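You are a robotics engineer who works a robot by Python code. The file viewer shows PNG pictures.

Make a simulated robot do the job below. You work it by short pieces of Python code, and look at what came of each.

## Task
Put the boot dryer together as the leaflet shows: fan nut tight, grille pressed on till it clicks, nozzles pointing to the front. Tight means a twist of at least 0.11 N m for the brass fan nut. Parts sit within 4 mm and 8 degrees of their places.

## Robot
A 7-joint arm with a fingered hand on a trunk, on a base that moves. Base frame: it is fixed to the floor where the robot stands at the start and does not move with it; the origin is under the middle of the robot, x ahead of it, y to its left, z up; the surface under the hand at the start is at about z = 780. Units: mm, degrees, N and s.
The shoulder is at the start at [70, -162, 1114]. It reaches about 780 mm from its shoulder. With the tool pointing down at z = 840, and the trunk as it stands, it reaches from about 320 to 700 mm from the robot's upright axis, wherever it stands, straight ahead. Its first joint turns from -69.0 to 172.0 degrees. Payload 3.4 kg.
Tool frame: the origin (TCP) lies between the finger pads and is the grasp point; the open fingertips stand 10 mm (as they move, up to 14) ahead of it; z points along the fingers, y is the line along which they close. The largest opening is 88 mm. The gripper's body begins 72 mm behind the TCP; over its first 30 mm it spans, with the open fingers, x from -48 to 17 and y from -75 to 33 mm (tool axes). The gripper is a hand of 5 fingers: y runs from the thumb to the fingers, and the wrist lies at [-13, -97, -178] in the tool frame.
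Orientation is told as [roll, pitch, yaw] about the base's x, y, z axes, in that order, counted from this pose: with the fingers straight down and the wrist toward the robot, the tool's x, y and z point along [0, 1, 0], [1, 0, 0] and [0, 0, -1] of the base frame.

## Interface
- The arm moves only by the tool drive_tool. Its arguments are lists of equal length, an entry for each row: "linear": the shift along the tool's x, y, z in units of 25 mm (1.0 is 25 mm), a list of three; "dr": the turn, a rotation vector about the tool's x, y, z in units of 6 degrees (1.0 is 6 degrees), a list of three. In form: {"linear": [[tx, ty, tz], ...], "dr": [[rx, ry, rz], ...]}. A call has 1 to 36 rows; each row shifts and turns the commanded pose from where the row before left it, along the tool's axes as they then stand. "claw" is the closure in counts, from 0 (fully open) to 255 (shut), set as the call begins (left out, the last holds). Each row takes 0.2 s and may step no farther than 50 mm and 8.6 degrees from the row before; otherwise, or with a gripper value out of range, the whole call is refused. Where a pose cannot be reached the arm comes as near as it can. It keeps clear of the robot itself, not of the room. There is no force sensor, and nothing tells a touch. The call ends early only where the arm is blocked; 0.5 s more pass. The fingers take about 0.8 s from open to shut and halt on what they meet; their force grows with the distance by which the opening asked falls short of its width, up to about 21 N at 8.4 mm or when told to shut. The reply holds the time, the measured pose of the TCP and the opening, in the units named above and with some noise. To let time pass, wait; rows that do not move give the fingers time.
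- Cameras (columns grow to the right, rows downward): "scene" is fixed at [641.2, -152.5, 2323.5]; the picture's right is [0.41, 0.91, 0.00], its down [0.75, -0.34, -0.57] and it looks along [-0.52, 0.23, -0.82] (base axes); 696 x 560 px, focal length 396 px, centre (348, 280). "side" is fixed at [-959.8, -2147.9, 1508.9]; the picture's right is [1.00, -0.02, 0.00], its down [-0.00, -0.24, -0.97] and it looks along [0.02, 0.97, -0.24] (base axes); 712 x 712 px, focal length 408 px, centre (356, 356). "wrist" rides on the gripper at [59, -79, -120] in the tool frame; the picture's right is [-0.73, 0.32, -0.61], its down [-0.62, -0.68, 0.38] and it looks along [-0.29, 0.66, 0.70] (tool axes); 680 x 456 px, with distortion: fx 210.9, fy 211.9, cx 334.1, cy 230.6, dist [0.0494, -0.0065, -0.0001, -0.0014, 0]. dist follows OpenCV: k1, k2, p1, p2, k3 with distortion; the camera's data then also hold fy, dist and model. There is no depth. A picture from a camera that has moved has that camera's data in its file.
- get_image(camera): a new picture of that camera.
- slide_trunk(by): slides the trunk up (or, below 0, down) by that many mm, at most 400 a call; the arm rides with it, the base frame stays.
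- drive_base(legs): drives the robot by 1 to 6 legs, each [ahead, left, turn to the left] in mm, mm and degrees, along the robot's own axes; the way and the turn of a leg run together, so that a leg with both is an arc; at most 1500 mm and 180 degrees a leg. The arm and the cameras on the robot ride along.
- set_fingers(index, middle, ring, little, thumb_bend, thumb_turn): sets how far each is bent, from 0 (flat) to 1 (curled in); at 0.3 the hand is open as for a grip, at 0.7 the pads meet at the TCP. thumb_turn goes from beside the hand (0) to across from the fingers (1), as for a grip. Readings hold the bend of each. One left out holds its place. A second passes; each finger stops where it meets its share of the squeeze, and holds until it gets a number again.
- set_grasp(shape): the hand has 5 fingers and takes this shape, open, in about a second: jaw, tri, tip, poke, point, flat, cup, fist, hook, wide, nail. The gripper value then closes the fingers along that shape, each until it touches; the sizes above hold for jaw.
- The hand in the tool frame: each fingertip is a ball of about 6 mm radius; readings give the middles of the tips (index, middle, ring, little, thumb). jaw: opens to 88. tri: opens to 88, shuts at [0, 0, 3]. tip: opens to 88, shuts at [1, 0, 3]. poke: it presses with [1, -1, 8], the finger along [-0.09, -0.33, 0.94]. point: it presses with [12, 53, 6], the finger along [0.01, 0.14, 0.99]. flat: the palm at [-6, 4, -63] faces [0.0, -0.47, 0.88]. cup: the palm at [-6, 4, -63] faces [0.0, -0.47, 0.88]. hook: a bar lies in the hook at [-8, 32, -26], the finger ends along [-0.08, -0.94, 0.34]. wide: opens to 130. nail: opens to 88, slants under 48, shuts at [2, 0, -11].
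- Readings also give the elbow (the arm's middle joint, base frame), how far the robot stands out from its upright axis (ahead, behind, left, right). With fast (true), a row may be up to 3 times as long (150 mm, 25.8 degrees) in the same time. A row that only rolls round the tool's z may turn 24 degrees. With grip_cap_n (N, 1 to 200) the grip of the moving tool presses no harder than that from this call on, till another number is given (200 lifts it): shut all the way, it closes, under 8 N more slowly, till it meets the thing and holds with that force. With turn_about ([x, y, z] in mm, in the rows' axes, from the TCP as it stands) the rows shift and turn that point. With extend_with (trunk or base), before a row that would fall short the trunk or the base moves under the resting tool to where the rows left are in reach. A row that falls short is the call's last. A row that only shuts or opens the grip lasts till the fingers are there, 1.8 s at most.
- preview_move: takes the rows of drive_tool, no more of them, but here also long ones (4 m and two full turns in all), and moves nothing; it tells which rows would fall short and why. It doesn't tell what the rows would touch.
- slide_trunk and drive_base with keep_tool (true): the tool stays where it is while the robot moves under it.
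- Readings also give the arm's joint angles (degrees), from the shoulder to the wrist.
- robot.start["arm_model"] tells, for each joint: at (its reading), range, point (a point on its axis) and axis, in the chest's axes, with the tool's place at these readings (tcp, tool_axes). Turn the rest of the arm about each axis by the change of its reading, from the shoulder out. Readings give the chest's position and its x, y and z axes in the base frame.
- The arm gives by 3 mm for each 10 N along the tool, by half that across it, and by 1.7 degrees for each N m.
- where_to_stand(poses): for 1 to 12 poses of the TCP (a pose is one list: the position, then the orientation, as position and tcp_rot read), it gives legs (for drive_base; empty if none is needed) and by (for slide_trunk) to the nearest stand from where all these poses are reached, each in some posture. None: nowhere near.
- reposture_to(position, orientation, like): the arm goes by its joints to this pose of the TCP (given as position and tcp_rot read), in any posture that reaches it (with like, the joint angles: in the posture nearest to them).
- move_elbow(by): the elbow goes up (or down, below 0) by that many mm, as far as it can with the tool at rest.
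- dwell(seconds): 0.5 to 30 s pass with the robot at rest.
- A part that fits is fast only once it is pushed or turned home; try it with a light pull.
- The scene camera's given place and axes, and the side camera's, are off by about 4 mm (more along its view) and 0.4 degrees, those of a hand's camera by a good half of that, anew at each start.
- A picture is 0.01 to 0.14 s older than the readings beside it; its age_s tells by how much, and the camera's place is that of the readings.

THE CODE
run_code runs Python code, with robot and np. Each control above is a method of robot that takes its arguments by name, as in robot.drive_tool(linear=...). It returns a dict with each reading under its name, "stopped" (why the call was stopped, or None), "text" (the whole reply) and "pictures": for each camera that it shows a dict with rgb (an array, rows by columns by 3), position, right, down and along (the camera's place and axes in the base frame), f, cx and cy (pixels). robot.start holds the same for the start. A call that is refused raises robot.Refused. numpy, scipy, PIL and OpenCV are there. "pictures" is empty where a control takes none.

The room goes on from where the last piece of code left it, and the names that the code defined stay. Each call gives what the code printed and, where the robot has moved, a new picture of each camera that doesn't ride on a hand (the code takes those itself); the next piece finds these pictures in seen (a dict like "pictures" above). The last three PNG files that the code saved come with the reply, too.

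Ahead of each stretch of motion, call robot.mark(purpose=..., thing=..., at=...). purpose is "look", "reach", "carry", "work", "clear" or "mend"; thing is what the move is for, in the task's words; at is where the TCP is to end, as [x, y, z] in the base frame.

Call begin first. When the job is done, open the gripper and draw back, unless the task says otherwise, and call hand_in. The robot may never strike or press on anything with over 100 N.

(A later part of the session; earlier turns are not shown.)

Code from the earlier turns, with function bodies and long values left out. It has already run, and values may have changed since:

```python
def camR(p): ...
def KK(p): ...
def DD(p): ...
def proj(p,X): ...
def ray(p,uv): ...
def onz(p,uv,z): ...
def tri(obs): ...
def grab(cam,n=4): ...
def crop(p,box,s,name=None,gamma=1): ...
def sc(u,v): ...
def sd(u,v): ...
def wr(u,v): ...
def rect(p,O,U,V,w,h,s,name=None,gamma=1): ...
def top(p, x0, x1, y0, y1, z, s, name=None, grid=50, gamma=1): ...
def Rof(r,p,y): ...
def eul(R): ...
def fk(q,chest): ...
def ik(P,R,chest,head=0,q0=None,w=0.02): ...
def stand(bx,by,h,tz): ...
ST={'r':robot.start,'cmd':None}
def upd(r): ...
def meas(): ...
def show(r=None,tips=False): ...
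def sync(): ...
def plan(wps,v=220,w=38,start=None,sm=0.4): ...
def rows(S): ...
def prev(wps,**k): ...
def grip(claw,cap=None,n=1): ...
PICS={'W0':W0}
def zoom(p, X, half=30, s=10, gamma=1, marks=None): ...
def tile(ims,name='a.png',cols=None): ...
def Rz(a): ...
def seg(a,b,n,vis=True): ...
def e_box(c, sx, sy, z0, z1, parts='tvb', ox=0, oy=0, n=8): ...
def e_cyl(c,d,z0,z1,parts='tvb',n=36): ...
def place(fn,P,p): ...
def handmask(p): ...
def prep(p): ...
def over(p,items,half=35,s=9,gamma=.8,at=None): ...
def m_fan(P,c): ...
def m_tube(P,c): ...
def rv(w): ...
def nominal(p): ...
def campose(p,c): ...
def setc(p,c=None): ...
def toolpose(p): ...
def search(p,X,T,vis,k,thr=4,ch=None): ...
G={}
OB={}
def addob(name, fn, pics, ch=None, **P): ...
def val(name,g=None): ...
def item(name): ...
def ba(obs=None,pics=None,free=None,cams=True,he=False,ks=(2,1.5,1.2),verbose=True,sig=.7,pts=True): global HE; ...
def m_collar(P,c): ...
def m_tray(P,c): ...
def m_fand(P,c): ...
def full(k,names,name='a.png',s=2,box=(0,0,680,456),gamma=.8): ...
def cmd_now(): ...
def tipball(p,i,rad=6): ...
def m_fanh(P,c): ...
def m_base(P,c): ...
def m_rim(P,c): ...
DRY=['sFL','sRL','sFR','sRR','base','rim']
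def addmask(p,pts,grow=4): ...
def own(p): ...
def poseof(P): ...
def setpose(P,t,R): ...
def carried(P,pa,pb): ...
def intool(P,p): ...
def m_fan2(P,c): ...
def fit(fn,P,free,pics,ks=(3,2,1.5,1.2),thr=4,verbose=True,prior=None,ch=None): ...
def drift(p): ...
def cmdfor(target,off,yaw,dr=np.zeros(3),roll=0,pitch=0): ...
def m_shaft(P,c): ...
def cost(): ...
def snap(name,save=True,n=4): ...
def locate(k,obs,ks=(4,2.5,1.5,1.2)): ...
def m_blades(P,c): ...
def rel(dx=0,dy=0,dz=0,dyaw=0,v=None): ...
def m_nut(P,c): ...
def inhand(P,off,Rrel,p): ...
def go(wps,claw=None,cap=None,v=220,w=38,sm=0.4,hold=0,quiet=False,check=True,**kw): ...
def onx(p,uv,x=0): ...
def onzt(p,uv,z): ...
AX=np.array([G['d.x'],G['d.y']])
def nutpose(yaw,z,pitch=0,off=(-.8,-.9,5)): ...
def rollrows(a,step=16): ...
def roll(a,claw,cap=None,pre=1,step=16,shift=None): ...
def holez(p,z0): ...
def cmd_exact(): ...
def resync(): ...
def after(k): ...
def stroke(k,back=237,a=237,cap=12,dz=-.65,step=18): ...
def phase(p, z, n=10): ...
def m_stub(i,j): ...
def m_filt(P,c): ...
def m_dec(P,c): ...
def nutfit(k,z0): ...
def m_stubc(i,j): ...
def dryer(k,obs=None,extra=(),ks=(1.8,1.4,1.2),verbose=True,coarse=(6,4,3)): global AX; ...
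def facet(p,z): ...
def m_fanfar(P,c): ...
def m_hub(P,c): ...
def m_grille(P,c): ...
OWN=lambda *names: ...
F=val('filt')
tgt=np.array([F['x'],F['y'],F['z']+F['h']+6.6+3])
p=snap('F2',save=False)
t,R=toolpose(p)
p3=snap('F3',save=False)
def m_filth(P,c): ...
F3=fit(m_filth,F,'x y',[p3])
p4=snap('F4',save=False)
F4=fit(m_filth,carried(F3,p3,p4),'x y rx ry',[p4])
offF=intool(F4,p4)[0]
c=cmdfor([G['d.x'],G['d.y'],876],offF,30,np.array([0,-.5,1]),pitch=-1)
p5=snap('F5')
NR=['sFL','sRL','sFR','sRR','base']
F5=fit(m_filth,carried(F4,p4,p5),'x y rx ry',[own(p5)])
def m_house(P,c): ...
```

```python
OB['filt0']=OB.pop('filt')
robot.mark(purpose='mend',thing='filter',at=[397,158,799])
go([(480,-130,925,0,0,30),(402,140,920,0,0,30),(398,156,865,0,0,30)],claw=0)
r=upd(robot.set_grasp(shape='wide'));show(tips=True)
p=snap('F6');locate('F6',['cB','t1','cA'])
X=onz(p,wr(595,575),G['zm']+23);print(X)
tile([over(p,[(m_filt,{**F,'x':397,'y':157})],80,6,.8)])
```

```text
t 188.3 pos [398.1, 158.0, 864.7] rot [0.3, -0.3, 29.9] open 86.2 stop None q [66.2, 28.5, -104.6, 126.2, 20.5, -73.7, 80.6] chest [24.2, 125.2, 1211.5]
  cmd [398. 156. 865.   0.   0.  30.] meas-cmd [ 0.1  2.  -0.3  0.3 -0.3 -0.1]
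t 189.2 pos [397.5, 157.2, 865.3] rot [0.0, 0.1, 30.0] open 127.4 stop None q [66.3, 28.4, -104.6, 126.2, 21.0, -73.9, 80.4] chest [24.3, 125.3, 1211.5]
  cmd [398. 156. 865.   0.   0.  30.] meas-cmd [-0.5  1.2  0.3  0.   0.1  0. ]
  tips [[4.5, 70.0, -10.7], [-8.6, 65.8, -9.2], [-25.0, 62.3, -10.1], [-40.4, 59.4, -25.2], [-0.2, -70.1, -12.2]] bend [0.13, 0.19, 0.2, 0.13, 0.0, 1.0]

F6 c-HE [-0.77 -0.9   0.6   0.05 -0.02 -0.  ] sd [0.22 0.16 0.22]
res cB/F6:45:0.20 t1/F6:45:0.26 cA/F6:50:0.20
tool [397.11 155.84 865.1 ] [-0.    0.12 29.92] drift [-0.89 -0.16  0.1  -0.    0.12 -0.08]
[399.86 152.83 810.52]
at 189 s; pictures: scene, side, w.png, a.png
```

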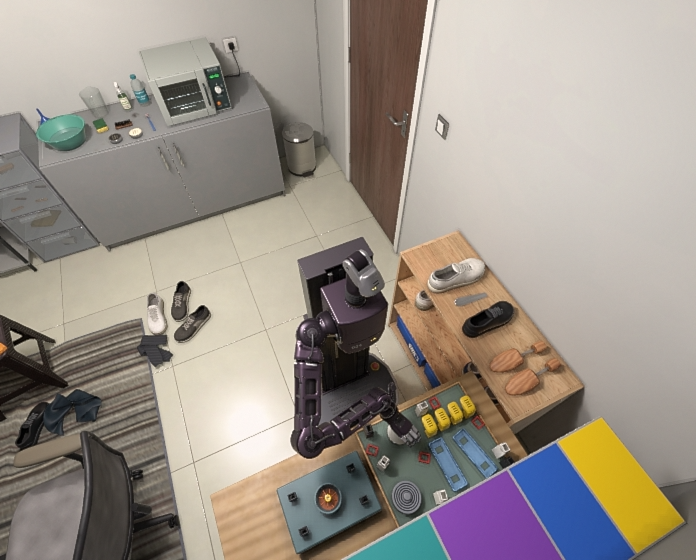

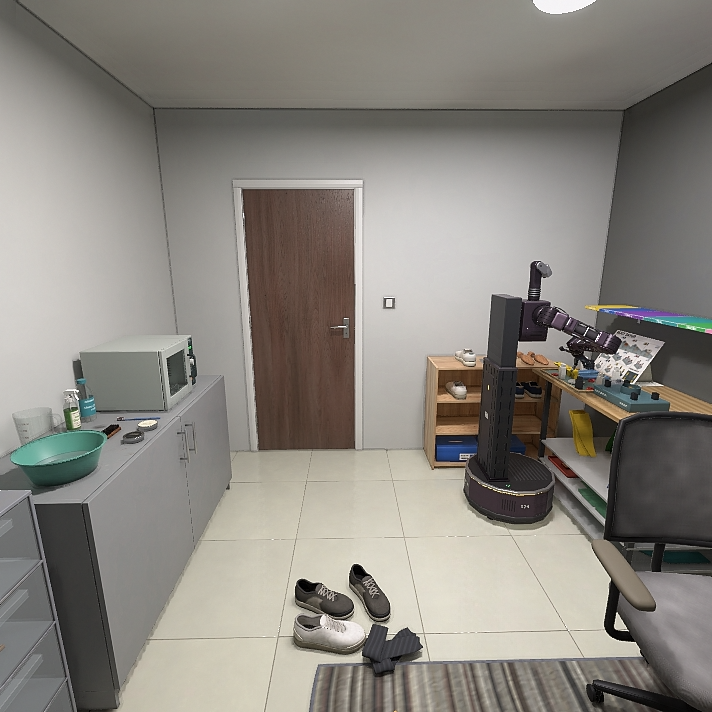

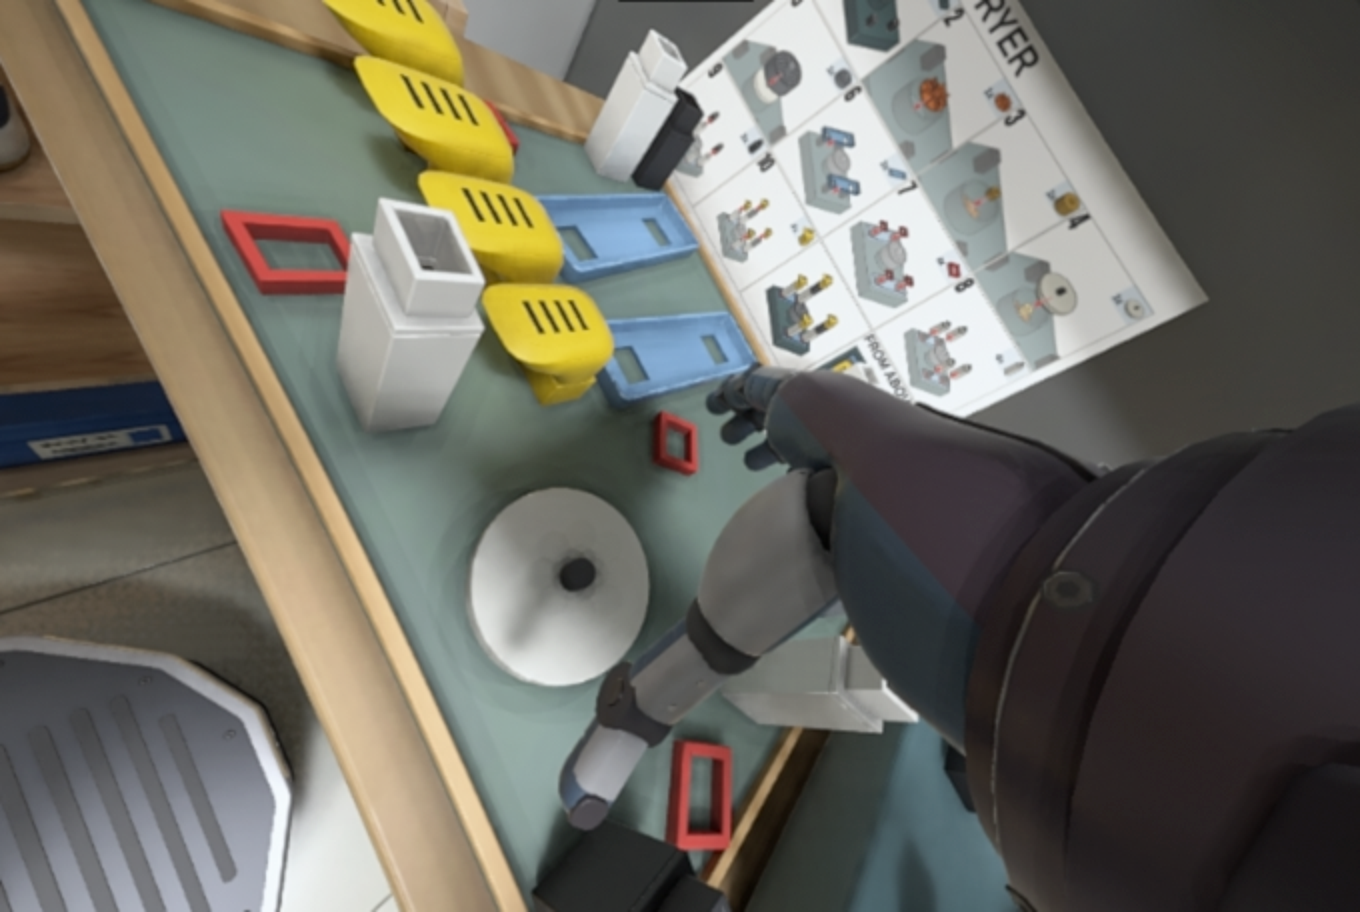

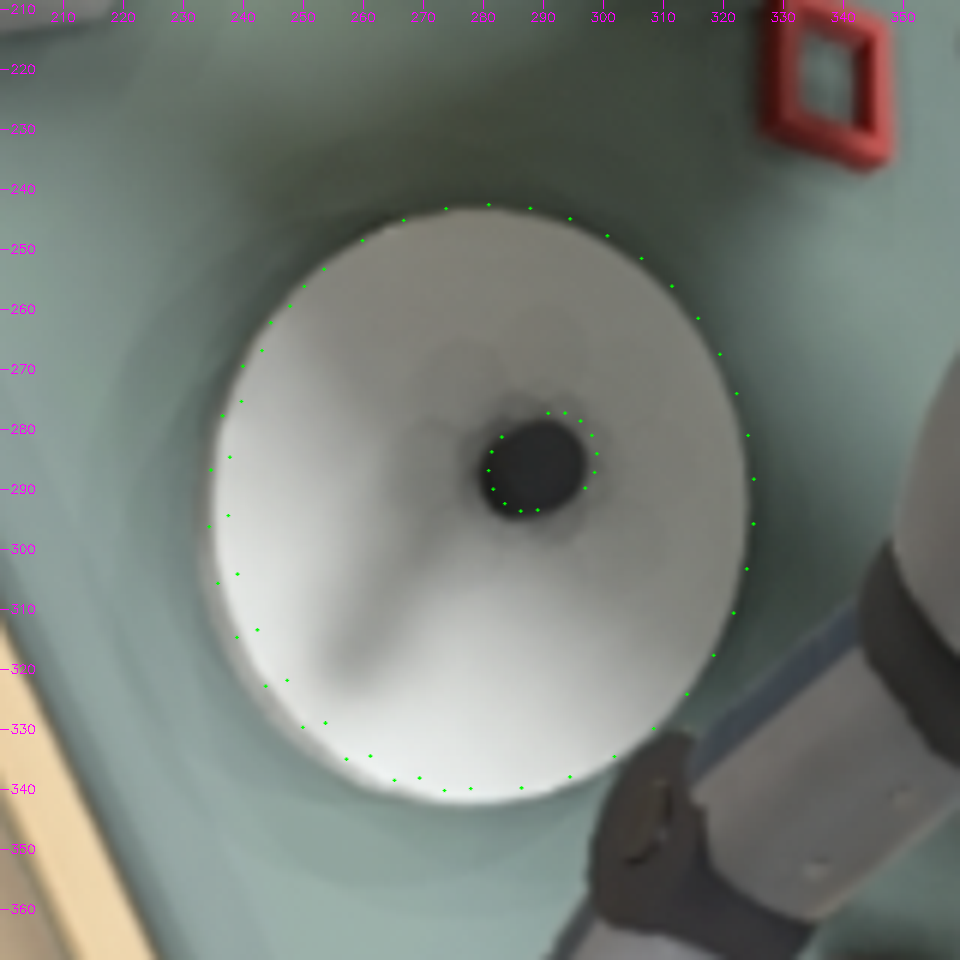

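```python
import inspect
F=fit(m_filth,{**F,'x':395,'y':156},'x y',[PICS['F6']])
full('F6',[(m_filt,F)],'a.png')
```

```text
x=395.16(0.06) y=156.64(0.06) | n 70 res 0.18
at 189 s; pictures: a.png
```

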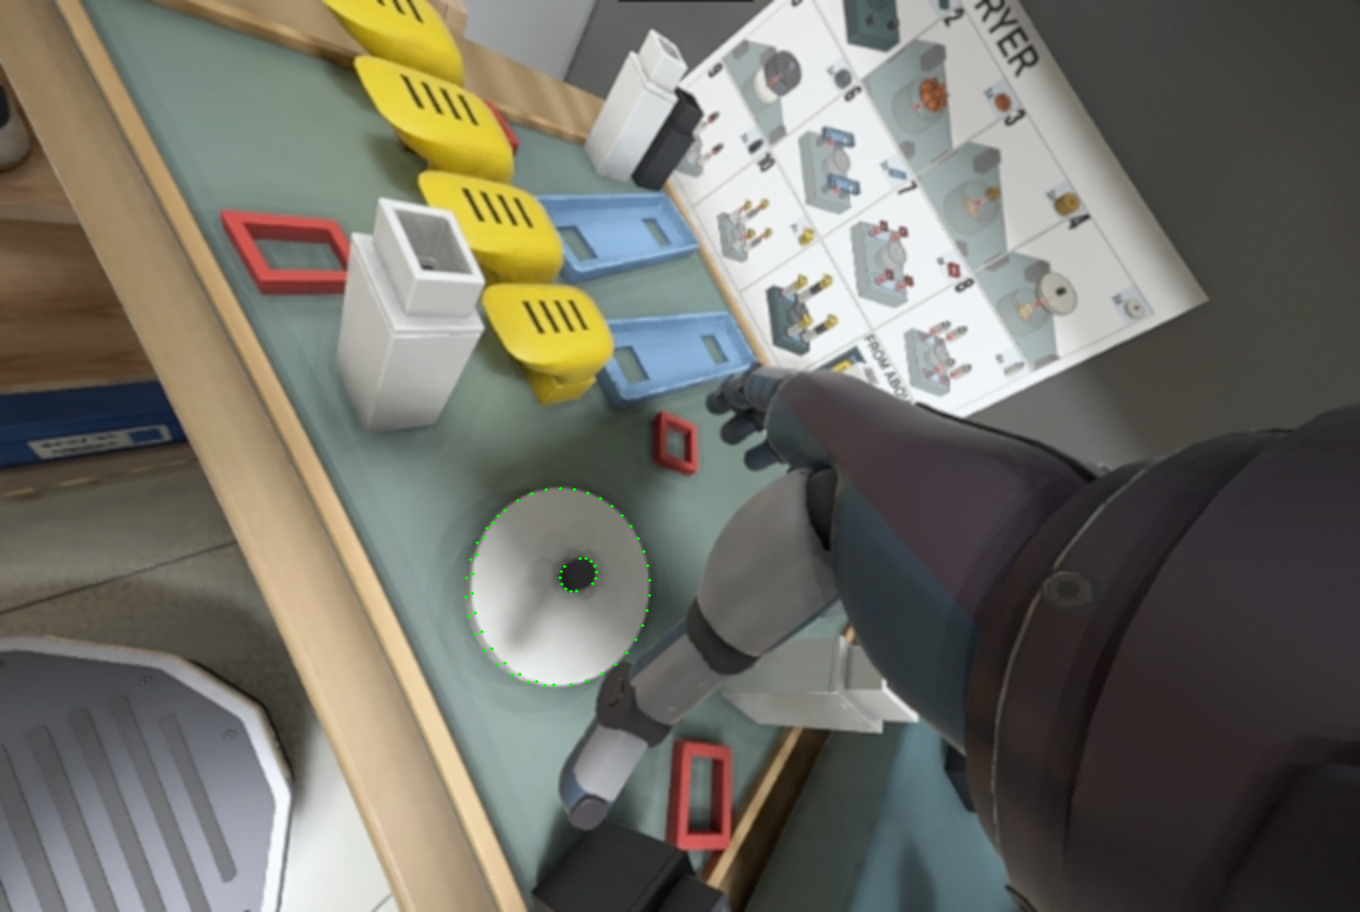

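```python
robot.mark(purpose='mend',thing='filter',at=[393.6,161.1,798])
go([(393.6,161.1,822,0,0,30)],claw=56,cap=8,v=90,hold=1)
show(tips=True)
snap('F7');full('F7',[(m_filt,F)],'a.png')
```

```text
t 190.7 pos [394.2, 161.2, 821.9] rot [0.0, 0.1, 30.0] open 101.4 stop None q [60.7, 26.8, -106.3, 120.2, 15.0, -70.5, 80.6] chest [24.2, 125.3, 1211.5]
  cmd [393.6 161.1 822.    0.    0.   30. ] meas-cmd [ 0.6  0.1 -0.1  0.   0.1  0. ]
t 190.7 pos [394.2, 161.2, 821.9] rot [0.0, 0.1, 30.0] open 101.4 stop None q [60.7, 26.8, -106.3, 120.2, 15.0, -70.5, 80.6] chest [24.2, 125.3, 1211.5]
  cmd [393.6 161.1 822.    0.    0.   30. ] meas-cmd [ 0.6  0.1 -0.1  0.   0.1  0. ]
  tips [[4.7, 56.1, -0.2], [-9.7, 56.5, -0.2], [-23.5, 57.3, -3.9], [-35.3, 52.3, -19.3], [-0.3, -56.7, -2.2]] bend [0.27, 0.26, 0.25, 0.23, 0.03, 0.98]
at 191 s; pictures: scene, side, w.png, a.png
```

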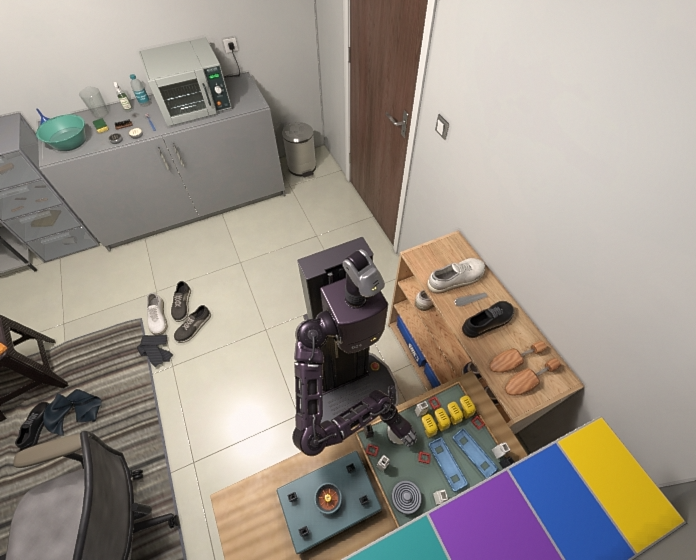

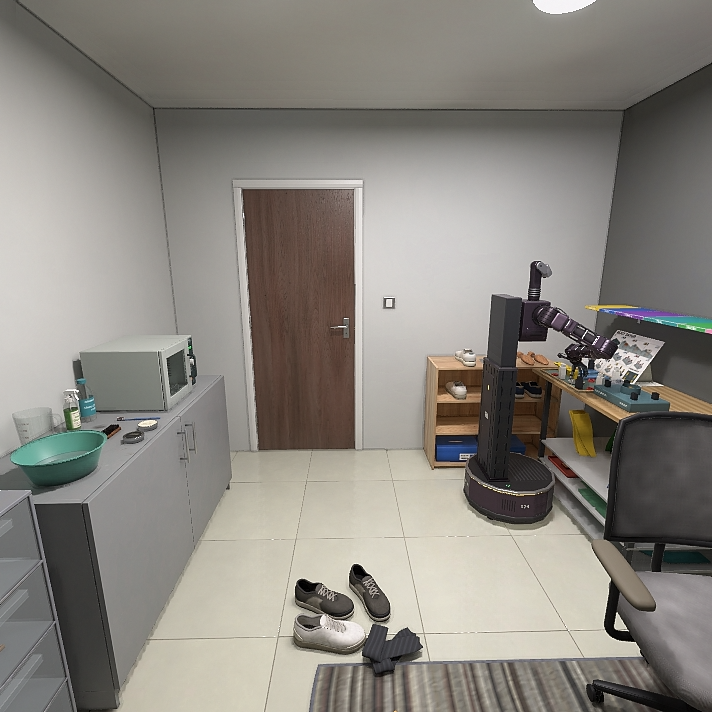

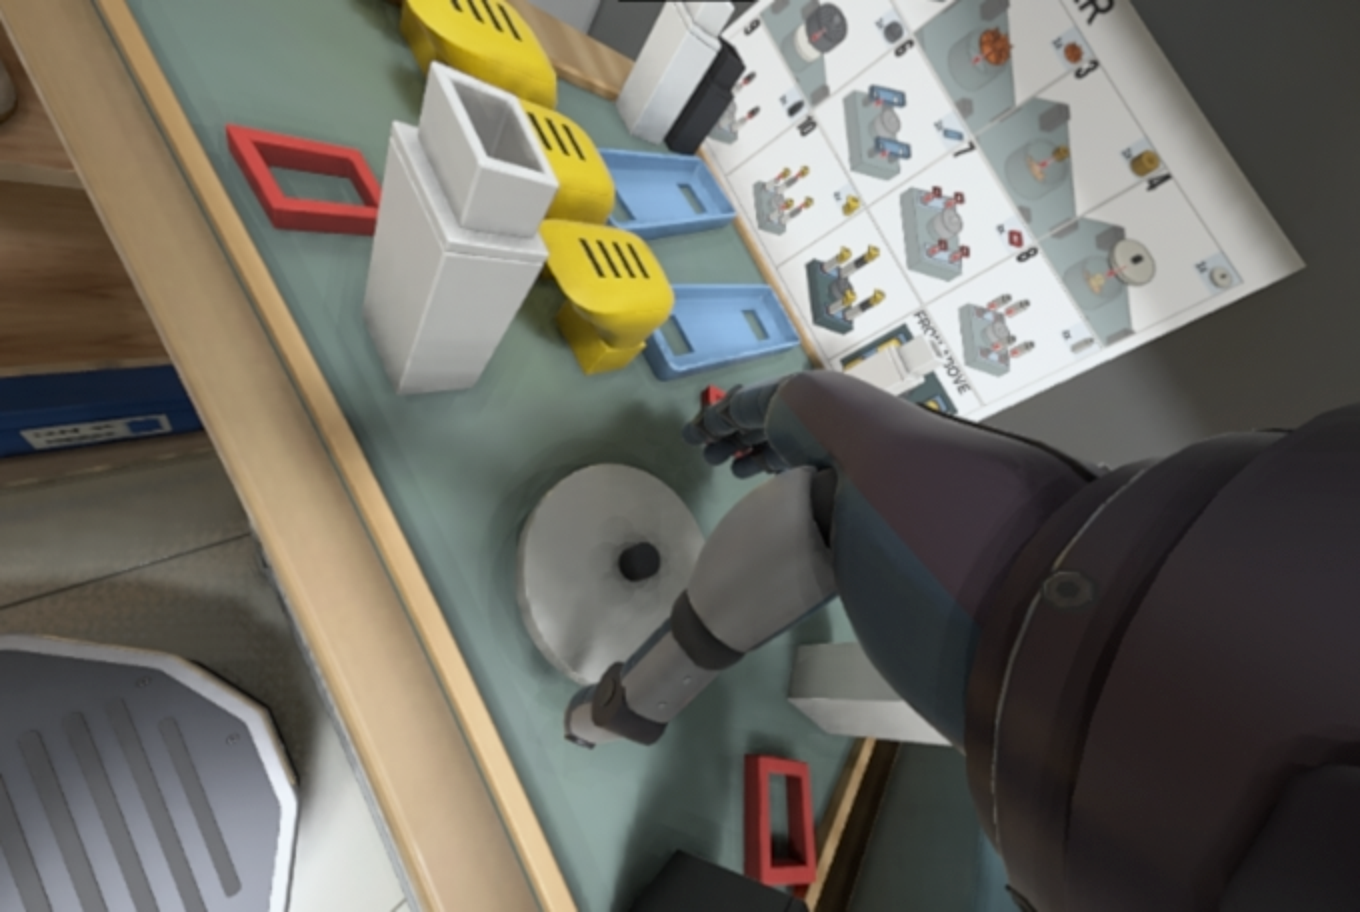

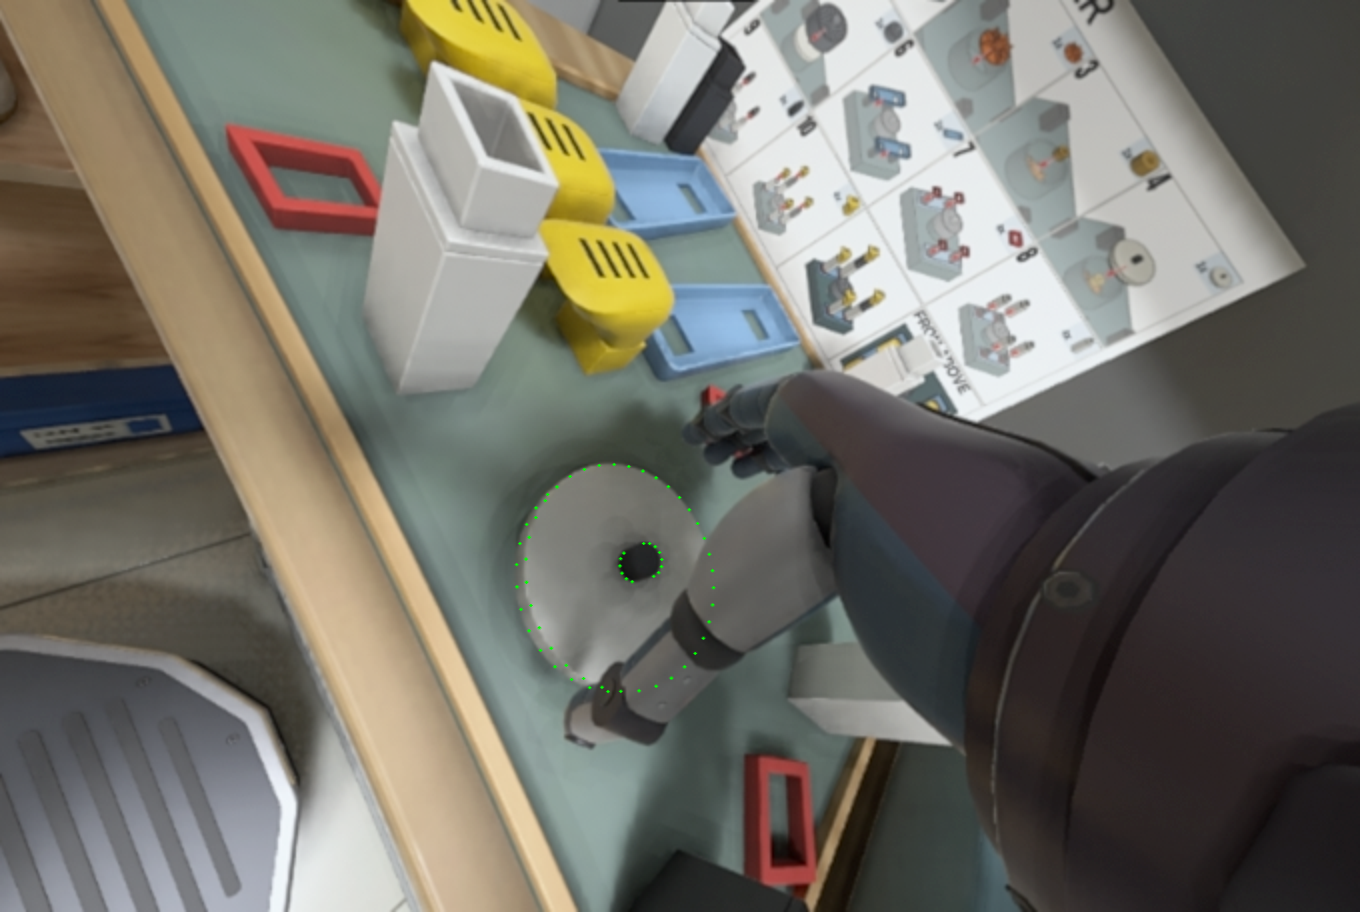

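```python
go([(393.3,161.1,797,0,-1.1,30)],v=60)
grip(255,8,n=3)
snap('F8');full('F8',[(m_filt,F)],'a.png')
```

```text
t 192.2 pos [392.9, 161.8, 798.5] rot [0.4, -1.0, 30.0] open 100.9 stop None q [57.8, 26.5, -108.4, 116.2, 9.7, -66.9, 82.5] chest [25.5, 126.2, 1214.3]
  cmd [393.3 161.1 797.    0.   -1.1  30. ] meas-cmd [-0.4  0.7  1.5  0.4  0.1  0. ]
t 194.6 pos [392.4, 161.5, 798.5] rot [0.4, -0.9, 30.0] open 79.4 stop None q [57.8, 26.5, -108.4, 116.3, 9.7, -66.9, 82.5] chest [25.3, 126.2, 1214.3]
  cmd [393.3 161.1 797.    0.   -1.1  30. ] meas-cmd [-0.9  0.4  1.5  0.4  0.2  0. ]
  tips [[4.3, 47.0, 2.8], [-9.3, 46.8, 3.0], [-22.8, 44.1, 0.5], [-35.6, 42.8, -14.6], [1.9, -46.4, 2.6]] bend [0.33, 0.32, 0.36, 0.39, 0.34, 0.97]
at 195 s; pictures: scene, side, w.png, a.png
```

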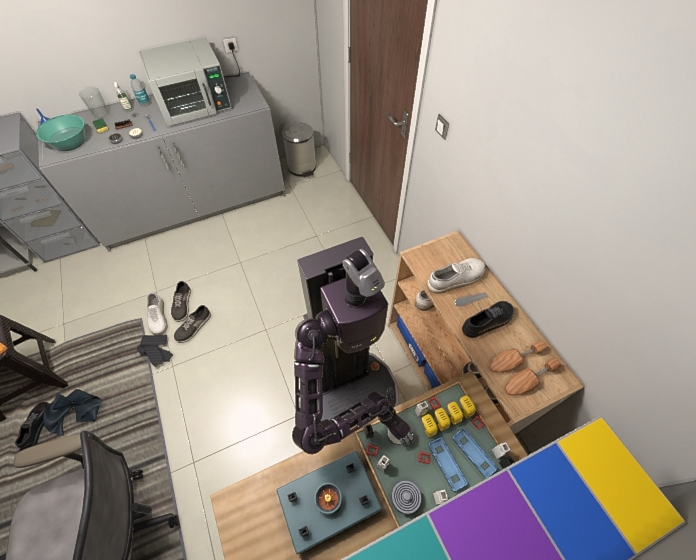

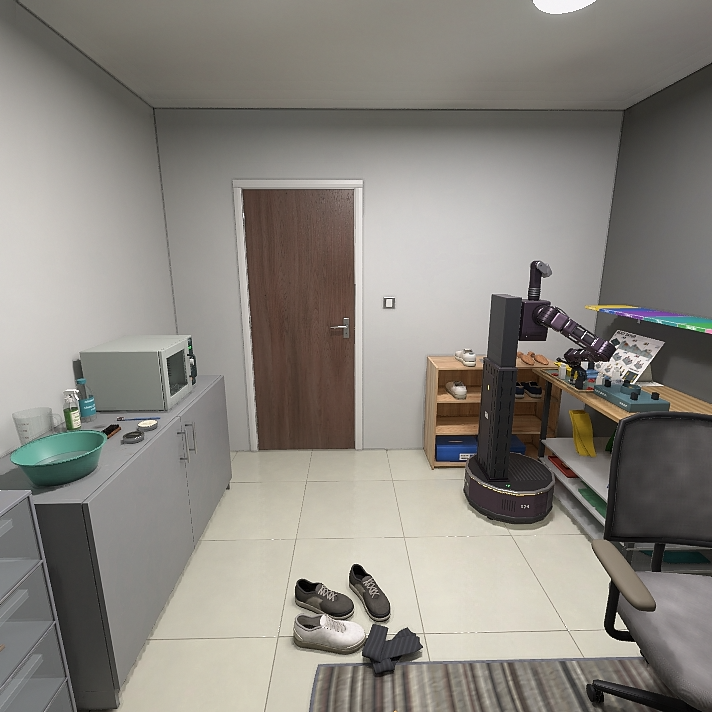

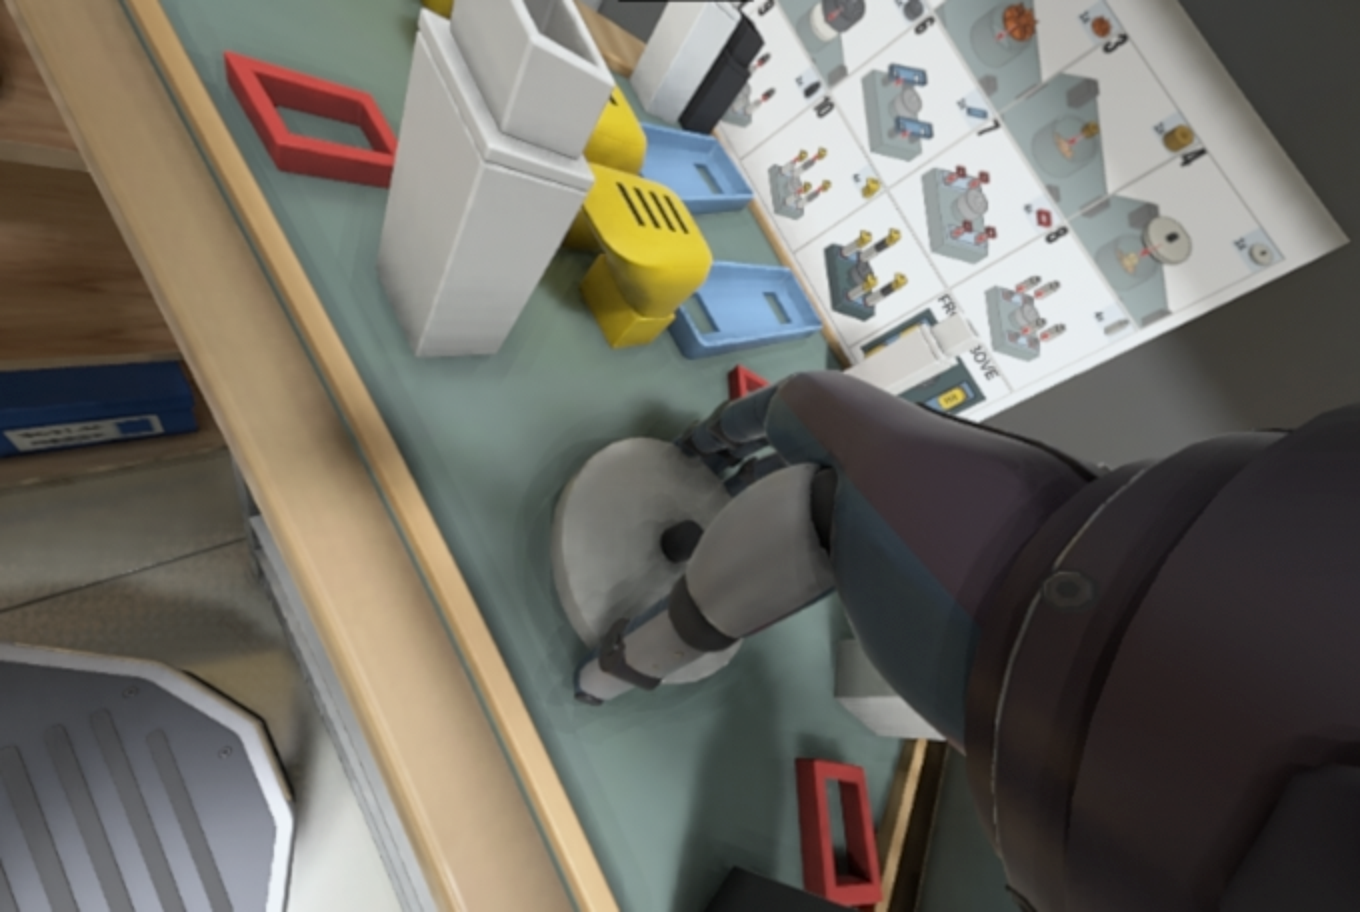

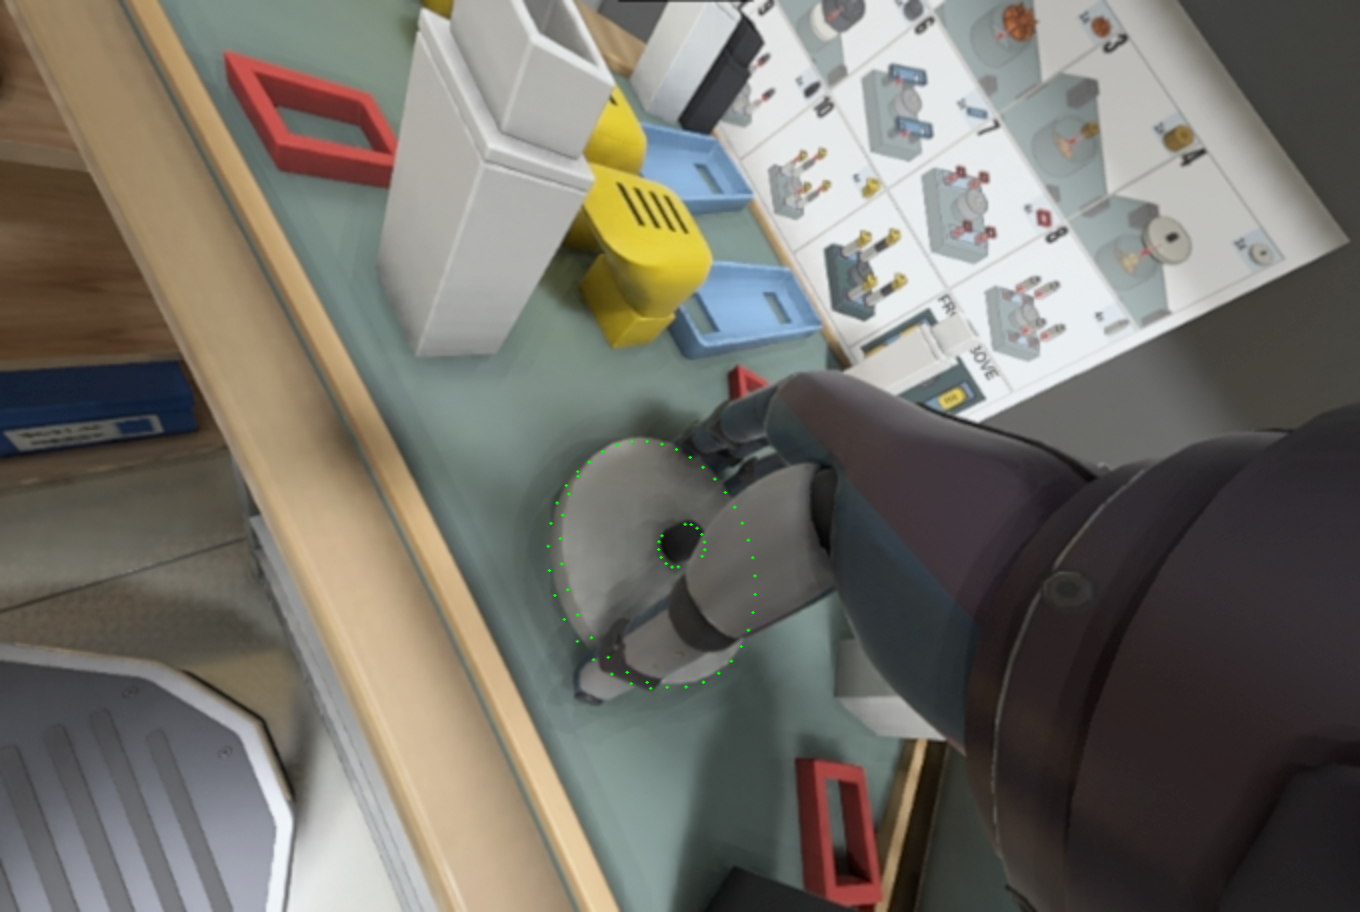

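```python
print([ (o,len(OB[o]['pics'])) for o in OB]); print(DRY,NR)
locate('F8',['cA','cB','cC','t1'])
F=fit(m_filth,F,'x y',[PICS['F8']])
offF,RF=intool(F,PICS['F8']);print(offF)
tg=cmdfor([G['d.x'],G['d.y'],871.1+7],offF,0,drift(PICS['F8'])*0,0,-1.1);print(tg)
wps=[(393.3,161.1,880,0,-1.1,30,120),(410,130,925,0,-1.1,27),(tg[0]-5,tg[1]+25,925,0,-1.1,0),tuple(tg)+(70,)]
prev(wps)
```

```text
[('cB', 10), ('cA', 8), ('cC', 2), ('cD', 2), ('t1', 9), ('t2', 3), ('fan', 4), ('sFL', 0), ('sRL', 0), ('sFR', 0), ('sRR', 0), ('base', 0), ('rim', 0), ('fanB', 1), ('nut', 2), ('nutB', 2), ('sFL0', 12), ('sRL0', 12), ('sFR0', 13), ('sRR0', 12), ('base0', 10), ('rim0', 13), ('sFLc', 0), ('sRLc', 0), ('sFRc', 0), ('sRRc', 0), ('gr', 7), ('filt0', 8)]
['sFL', 'sRL', 'sFR', 'sRR', 'base', 'rim'] ['sFL', 'sRL', 'sFR', 'sRR', 'base']

F8 c-HE [-0.09 -0.29  0.2   0.09  0.06  0.05] sd [0.18 0.09 0.1 ]
res cA/F8:45:0.39 cB/F8:16:0.52 cC/F8:45:0.19 t1/F8:38:0.72
tool [392.55 161.11 798.74] [ 0.39 -0.88 29.79] drift [-0.75  0.01  1.74  0.39  0.22 -0.21]
x=396.31(0.10) y=156.91(0.08) | n 36 res 0.24
[-5.59  1.01 11.2 ]
[ 491.08 -158.96  889.28    0.     -1.1     0.  ]
17 rows: every row is in reach
fingertips at the last pose, as now bent (base frame): [[538.0, -154.0, 887.0], [539.0, -168.0, 887.0], [535.0, -182.0, 890.0], [534.0, -195.0, 904.0], [444.0, -158.0, 886.0]]
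at 195 s; pictures: scene, side
```

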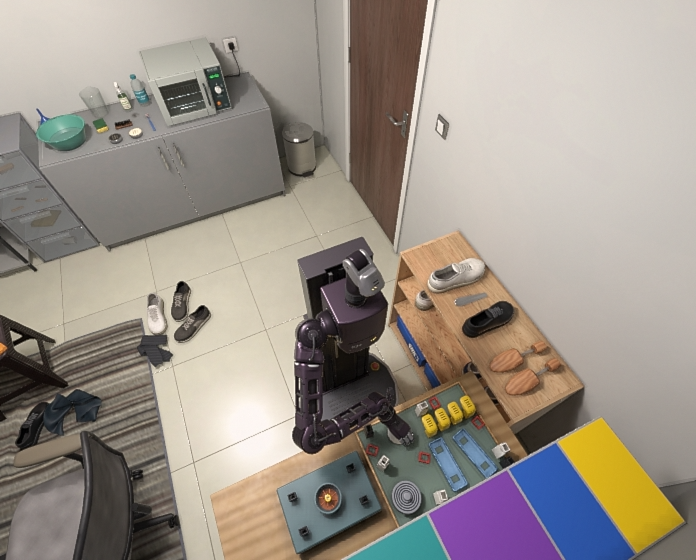

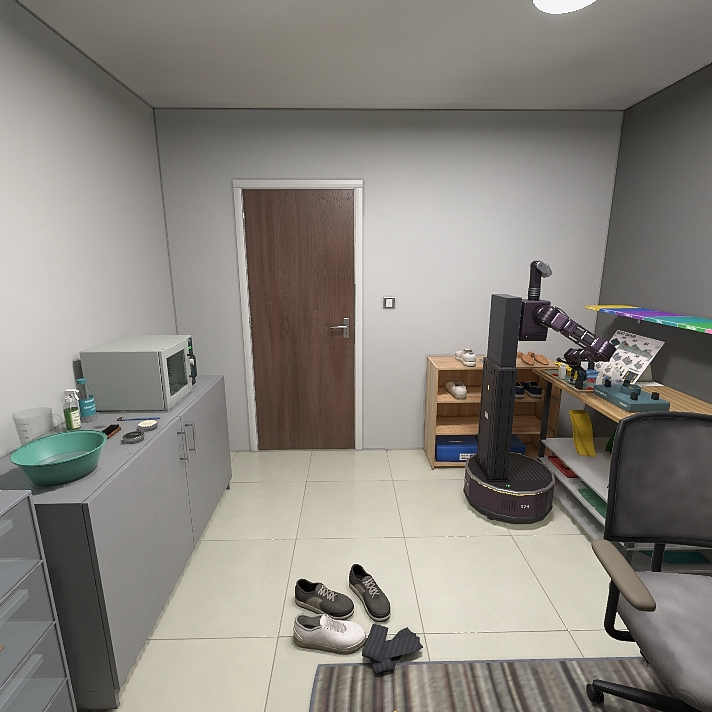

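```python
robot.mark(purpose='carry',thing='filter',at=[491,-159,879])
wps=[(393.3,161.1,840,0,-1.1,30,110),(450,135,925,0,-1.1,25),(tg[0],tg[1]+30,922,0,-1.1,2),tuple(tg)+(70,)]
go(wps);show(tips=True)
snap('F9');dryer('F9',NR)
Fh=inhand(F,offF,RF,PICS['F9']);print(poseof(Fh)[0],G['d.x'],G['d.y'],G['d.yaw'])
full('F9',NR+['rim',(m_filt,Fh)],'a.png')
```

```text
t 198.4 pos [491.5, -157.3, 888.3] rot [0.3, -1.0, -0.1] open 81.1 stop None q [74.7, 72.8, -102.9, 115.1, 35.0, -45.9, 68.4] chest [24.8, 124.6, 1211.0]
  cmd [ 491.08 -158.96  889.28    0.     -1.1     0.  ] meas-cmd [ 0.42  1.66 -0.98  0.3   0.1  -0.1 ]
t 198.4 pos [491.5, -157.3, 888.3] rot [0.3, -1.0, -0.1] open 81.1 stop None q [74.7, 72.8, -102.9, 115.1, 35.0, -45.9, 68.4] chest [24.8, 124.6, 1211.0]
  cmd [ 491.08 -158.96  889.28    0.     -1.1     0.  ] meas-cmd [ 0.42  1.66 -0.98  0.3   0.1  -0.1 ]
  tips [[4.3, 47.0, 2.8], [-9.4, 47.6, 3.6], [-22.8, 44.1, 0.5], [-35.6, 42.8, -14.6], [0.3, -47.5, 2.0]] bend [0.32, 0.32, 0.36, 0.39, 0.34, 0.98]
d.x=492.18(0.70) d.y=-164.30(0.70) d.yaw=0.09(0.07)
F9 c-HE [ 0.01  0.02 -0.85 -0.03 -0.   -0.  ] sd [0.7 0.7 0.1]
res sFL/F9:68:0.49 sRL/F9:68:0.17 sFR/F9:64:0.20 sRR/F9:11:0.26 base/F9:23:0.57
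tool [ 491.08 -157.4   889.67] [ 0.27 -1.03 -0.16] drift [-0.    1.56  0.4   0.27  0.07 -0.16]
[ 492.27 -162.94  878.47] 492.18000806207743 -164.30483269057893 0.09427737798264543
at 198 s; pictures: scene, side, w.png, a.png
```

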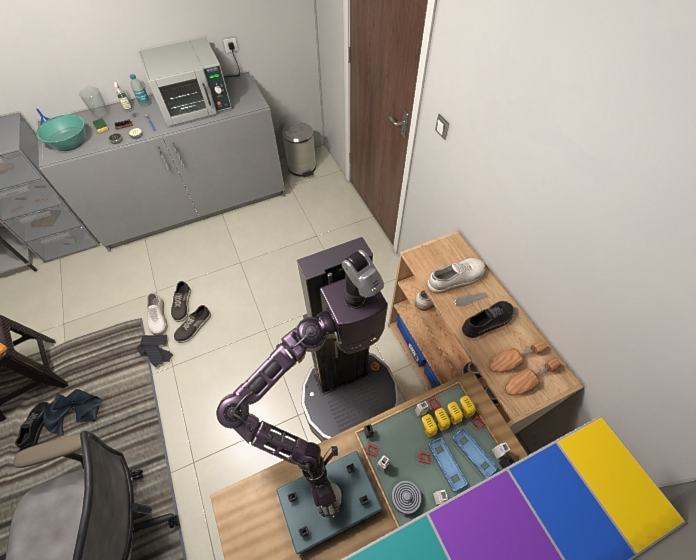

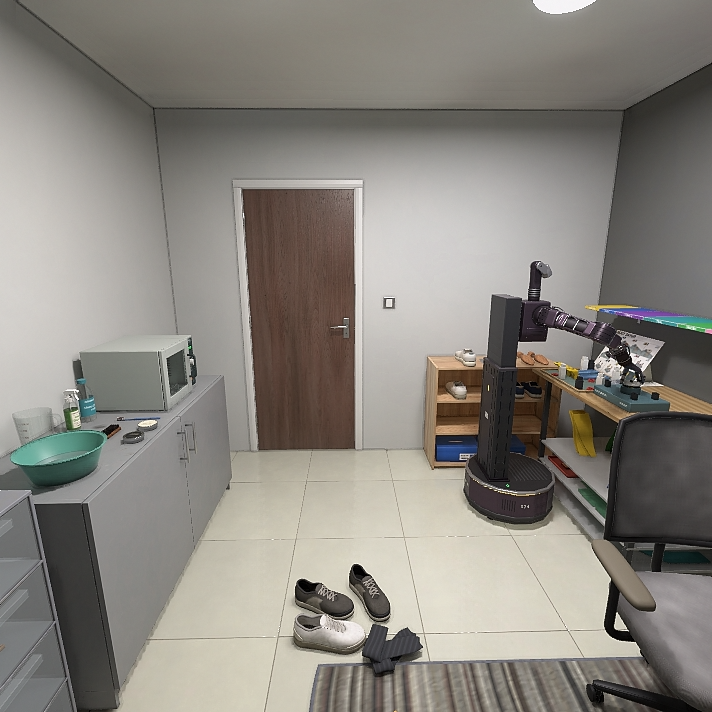

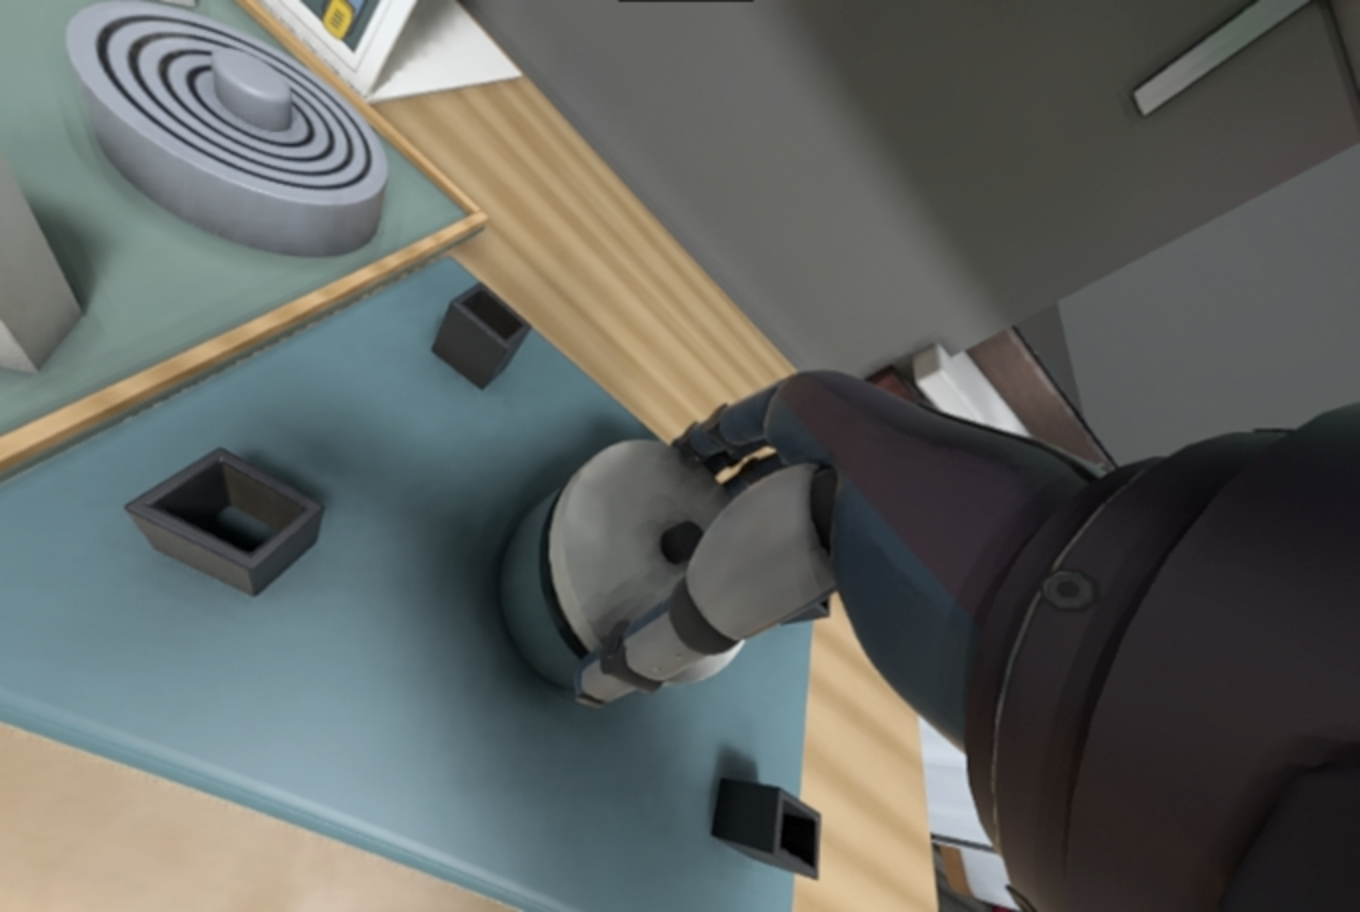

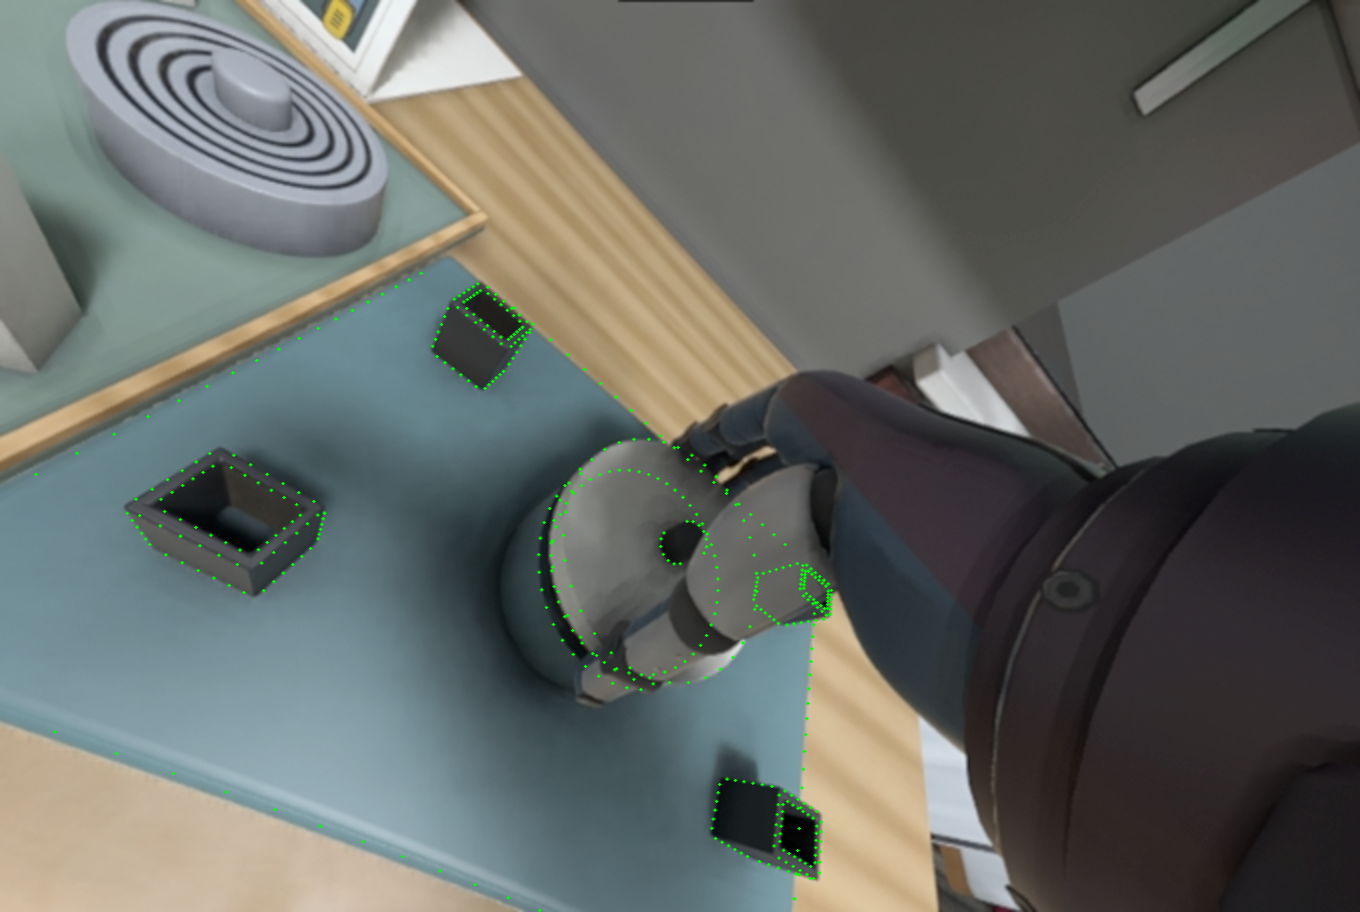

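```python
Fh2=fit(m_filth,Fh,'x y',[PICS['F9']]);print(poseof(Fh2)[0]-[G['d.x'],G['d.y'],871.1],Fh2)
over(PICS['F9'],[(m_filt,Fh2),item('rim')],half=75,s=6)
im=over(PICS['F9'],[(m_filt,Fh2),item('rim')],half=75,s=6);print(type(im));tile([im],'a.png',1)
```

```text
x=491.56(0.06) y=-162.91(0.05) | n 37 res 0.16
[-0.62  1.4   7.37] {'x': 491.55906647928373, 'y': -162.90530066770174, 'z': 878.4680919618298, 'D': np.float64(86.8402211860495), 'h': np.float64(12.823666782306939), 'd': np.float64(12.758460975647527), 'H': np.float64(23.322394325922453), 'h0': np.float64(4.218220009786602), 'rx': -0.11695242700523022, 'ry': -0.14707221693720646, 'yaw': -29.957030051419054}
<class 'numpy.ndarray'>
at 198 s; pictures: a.png
```

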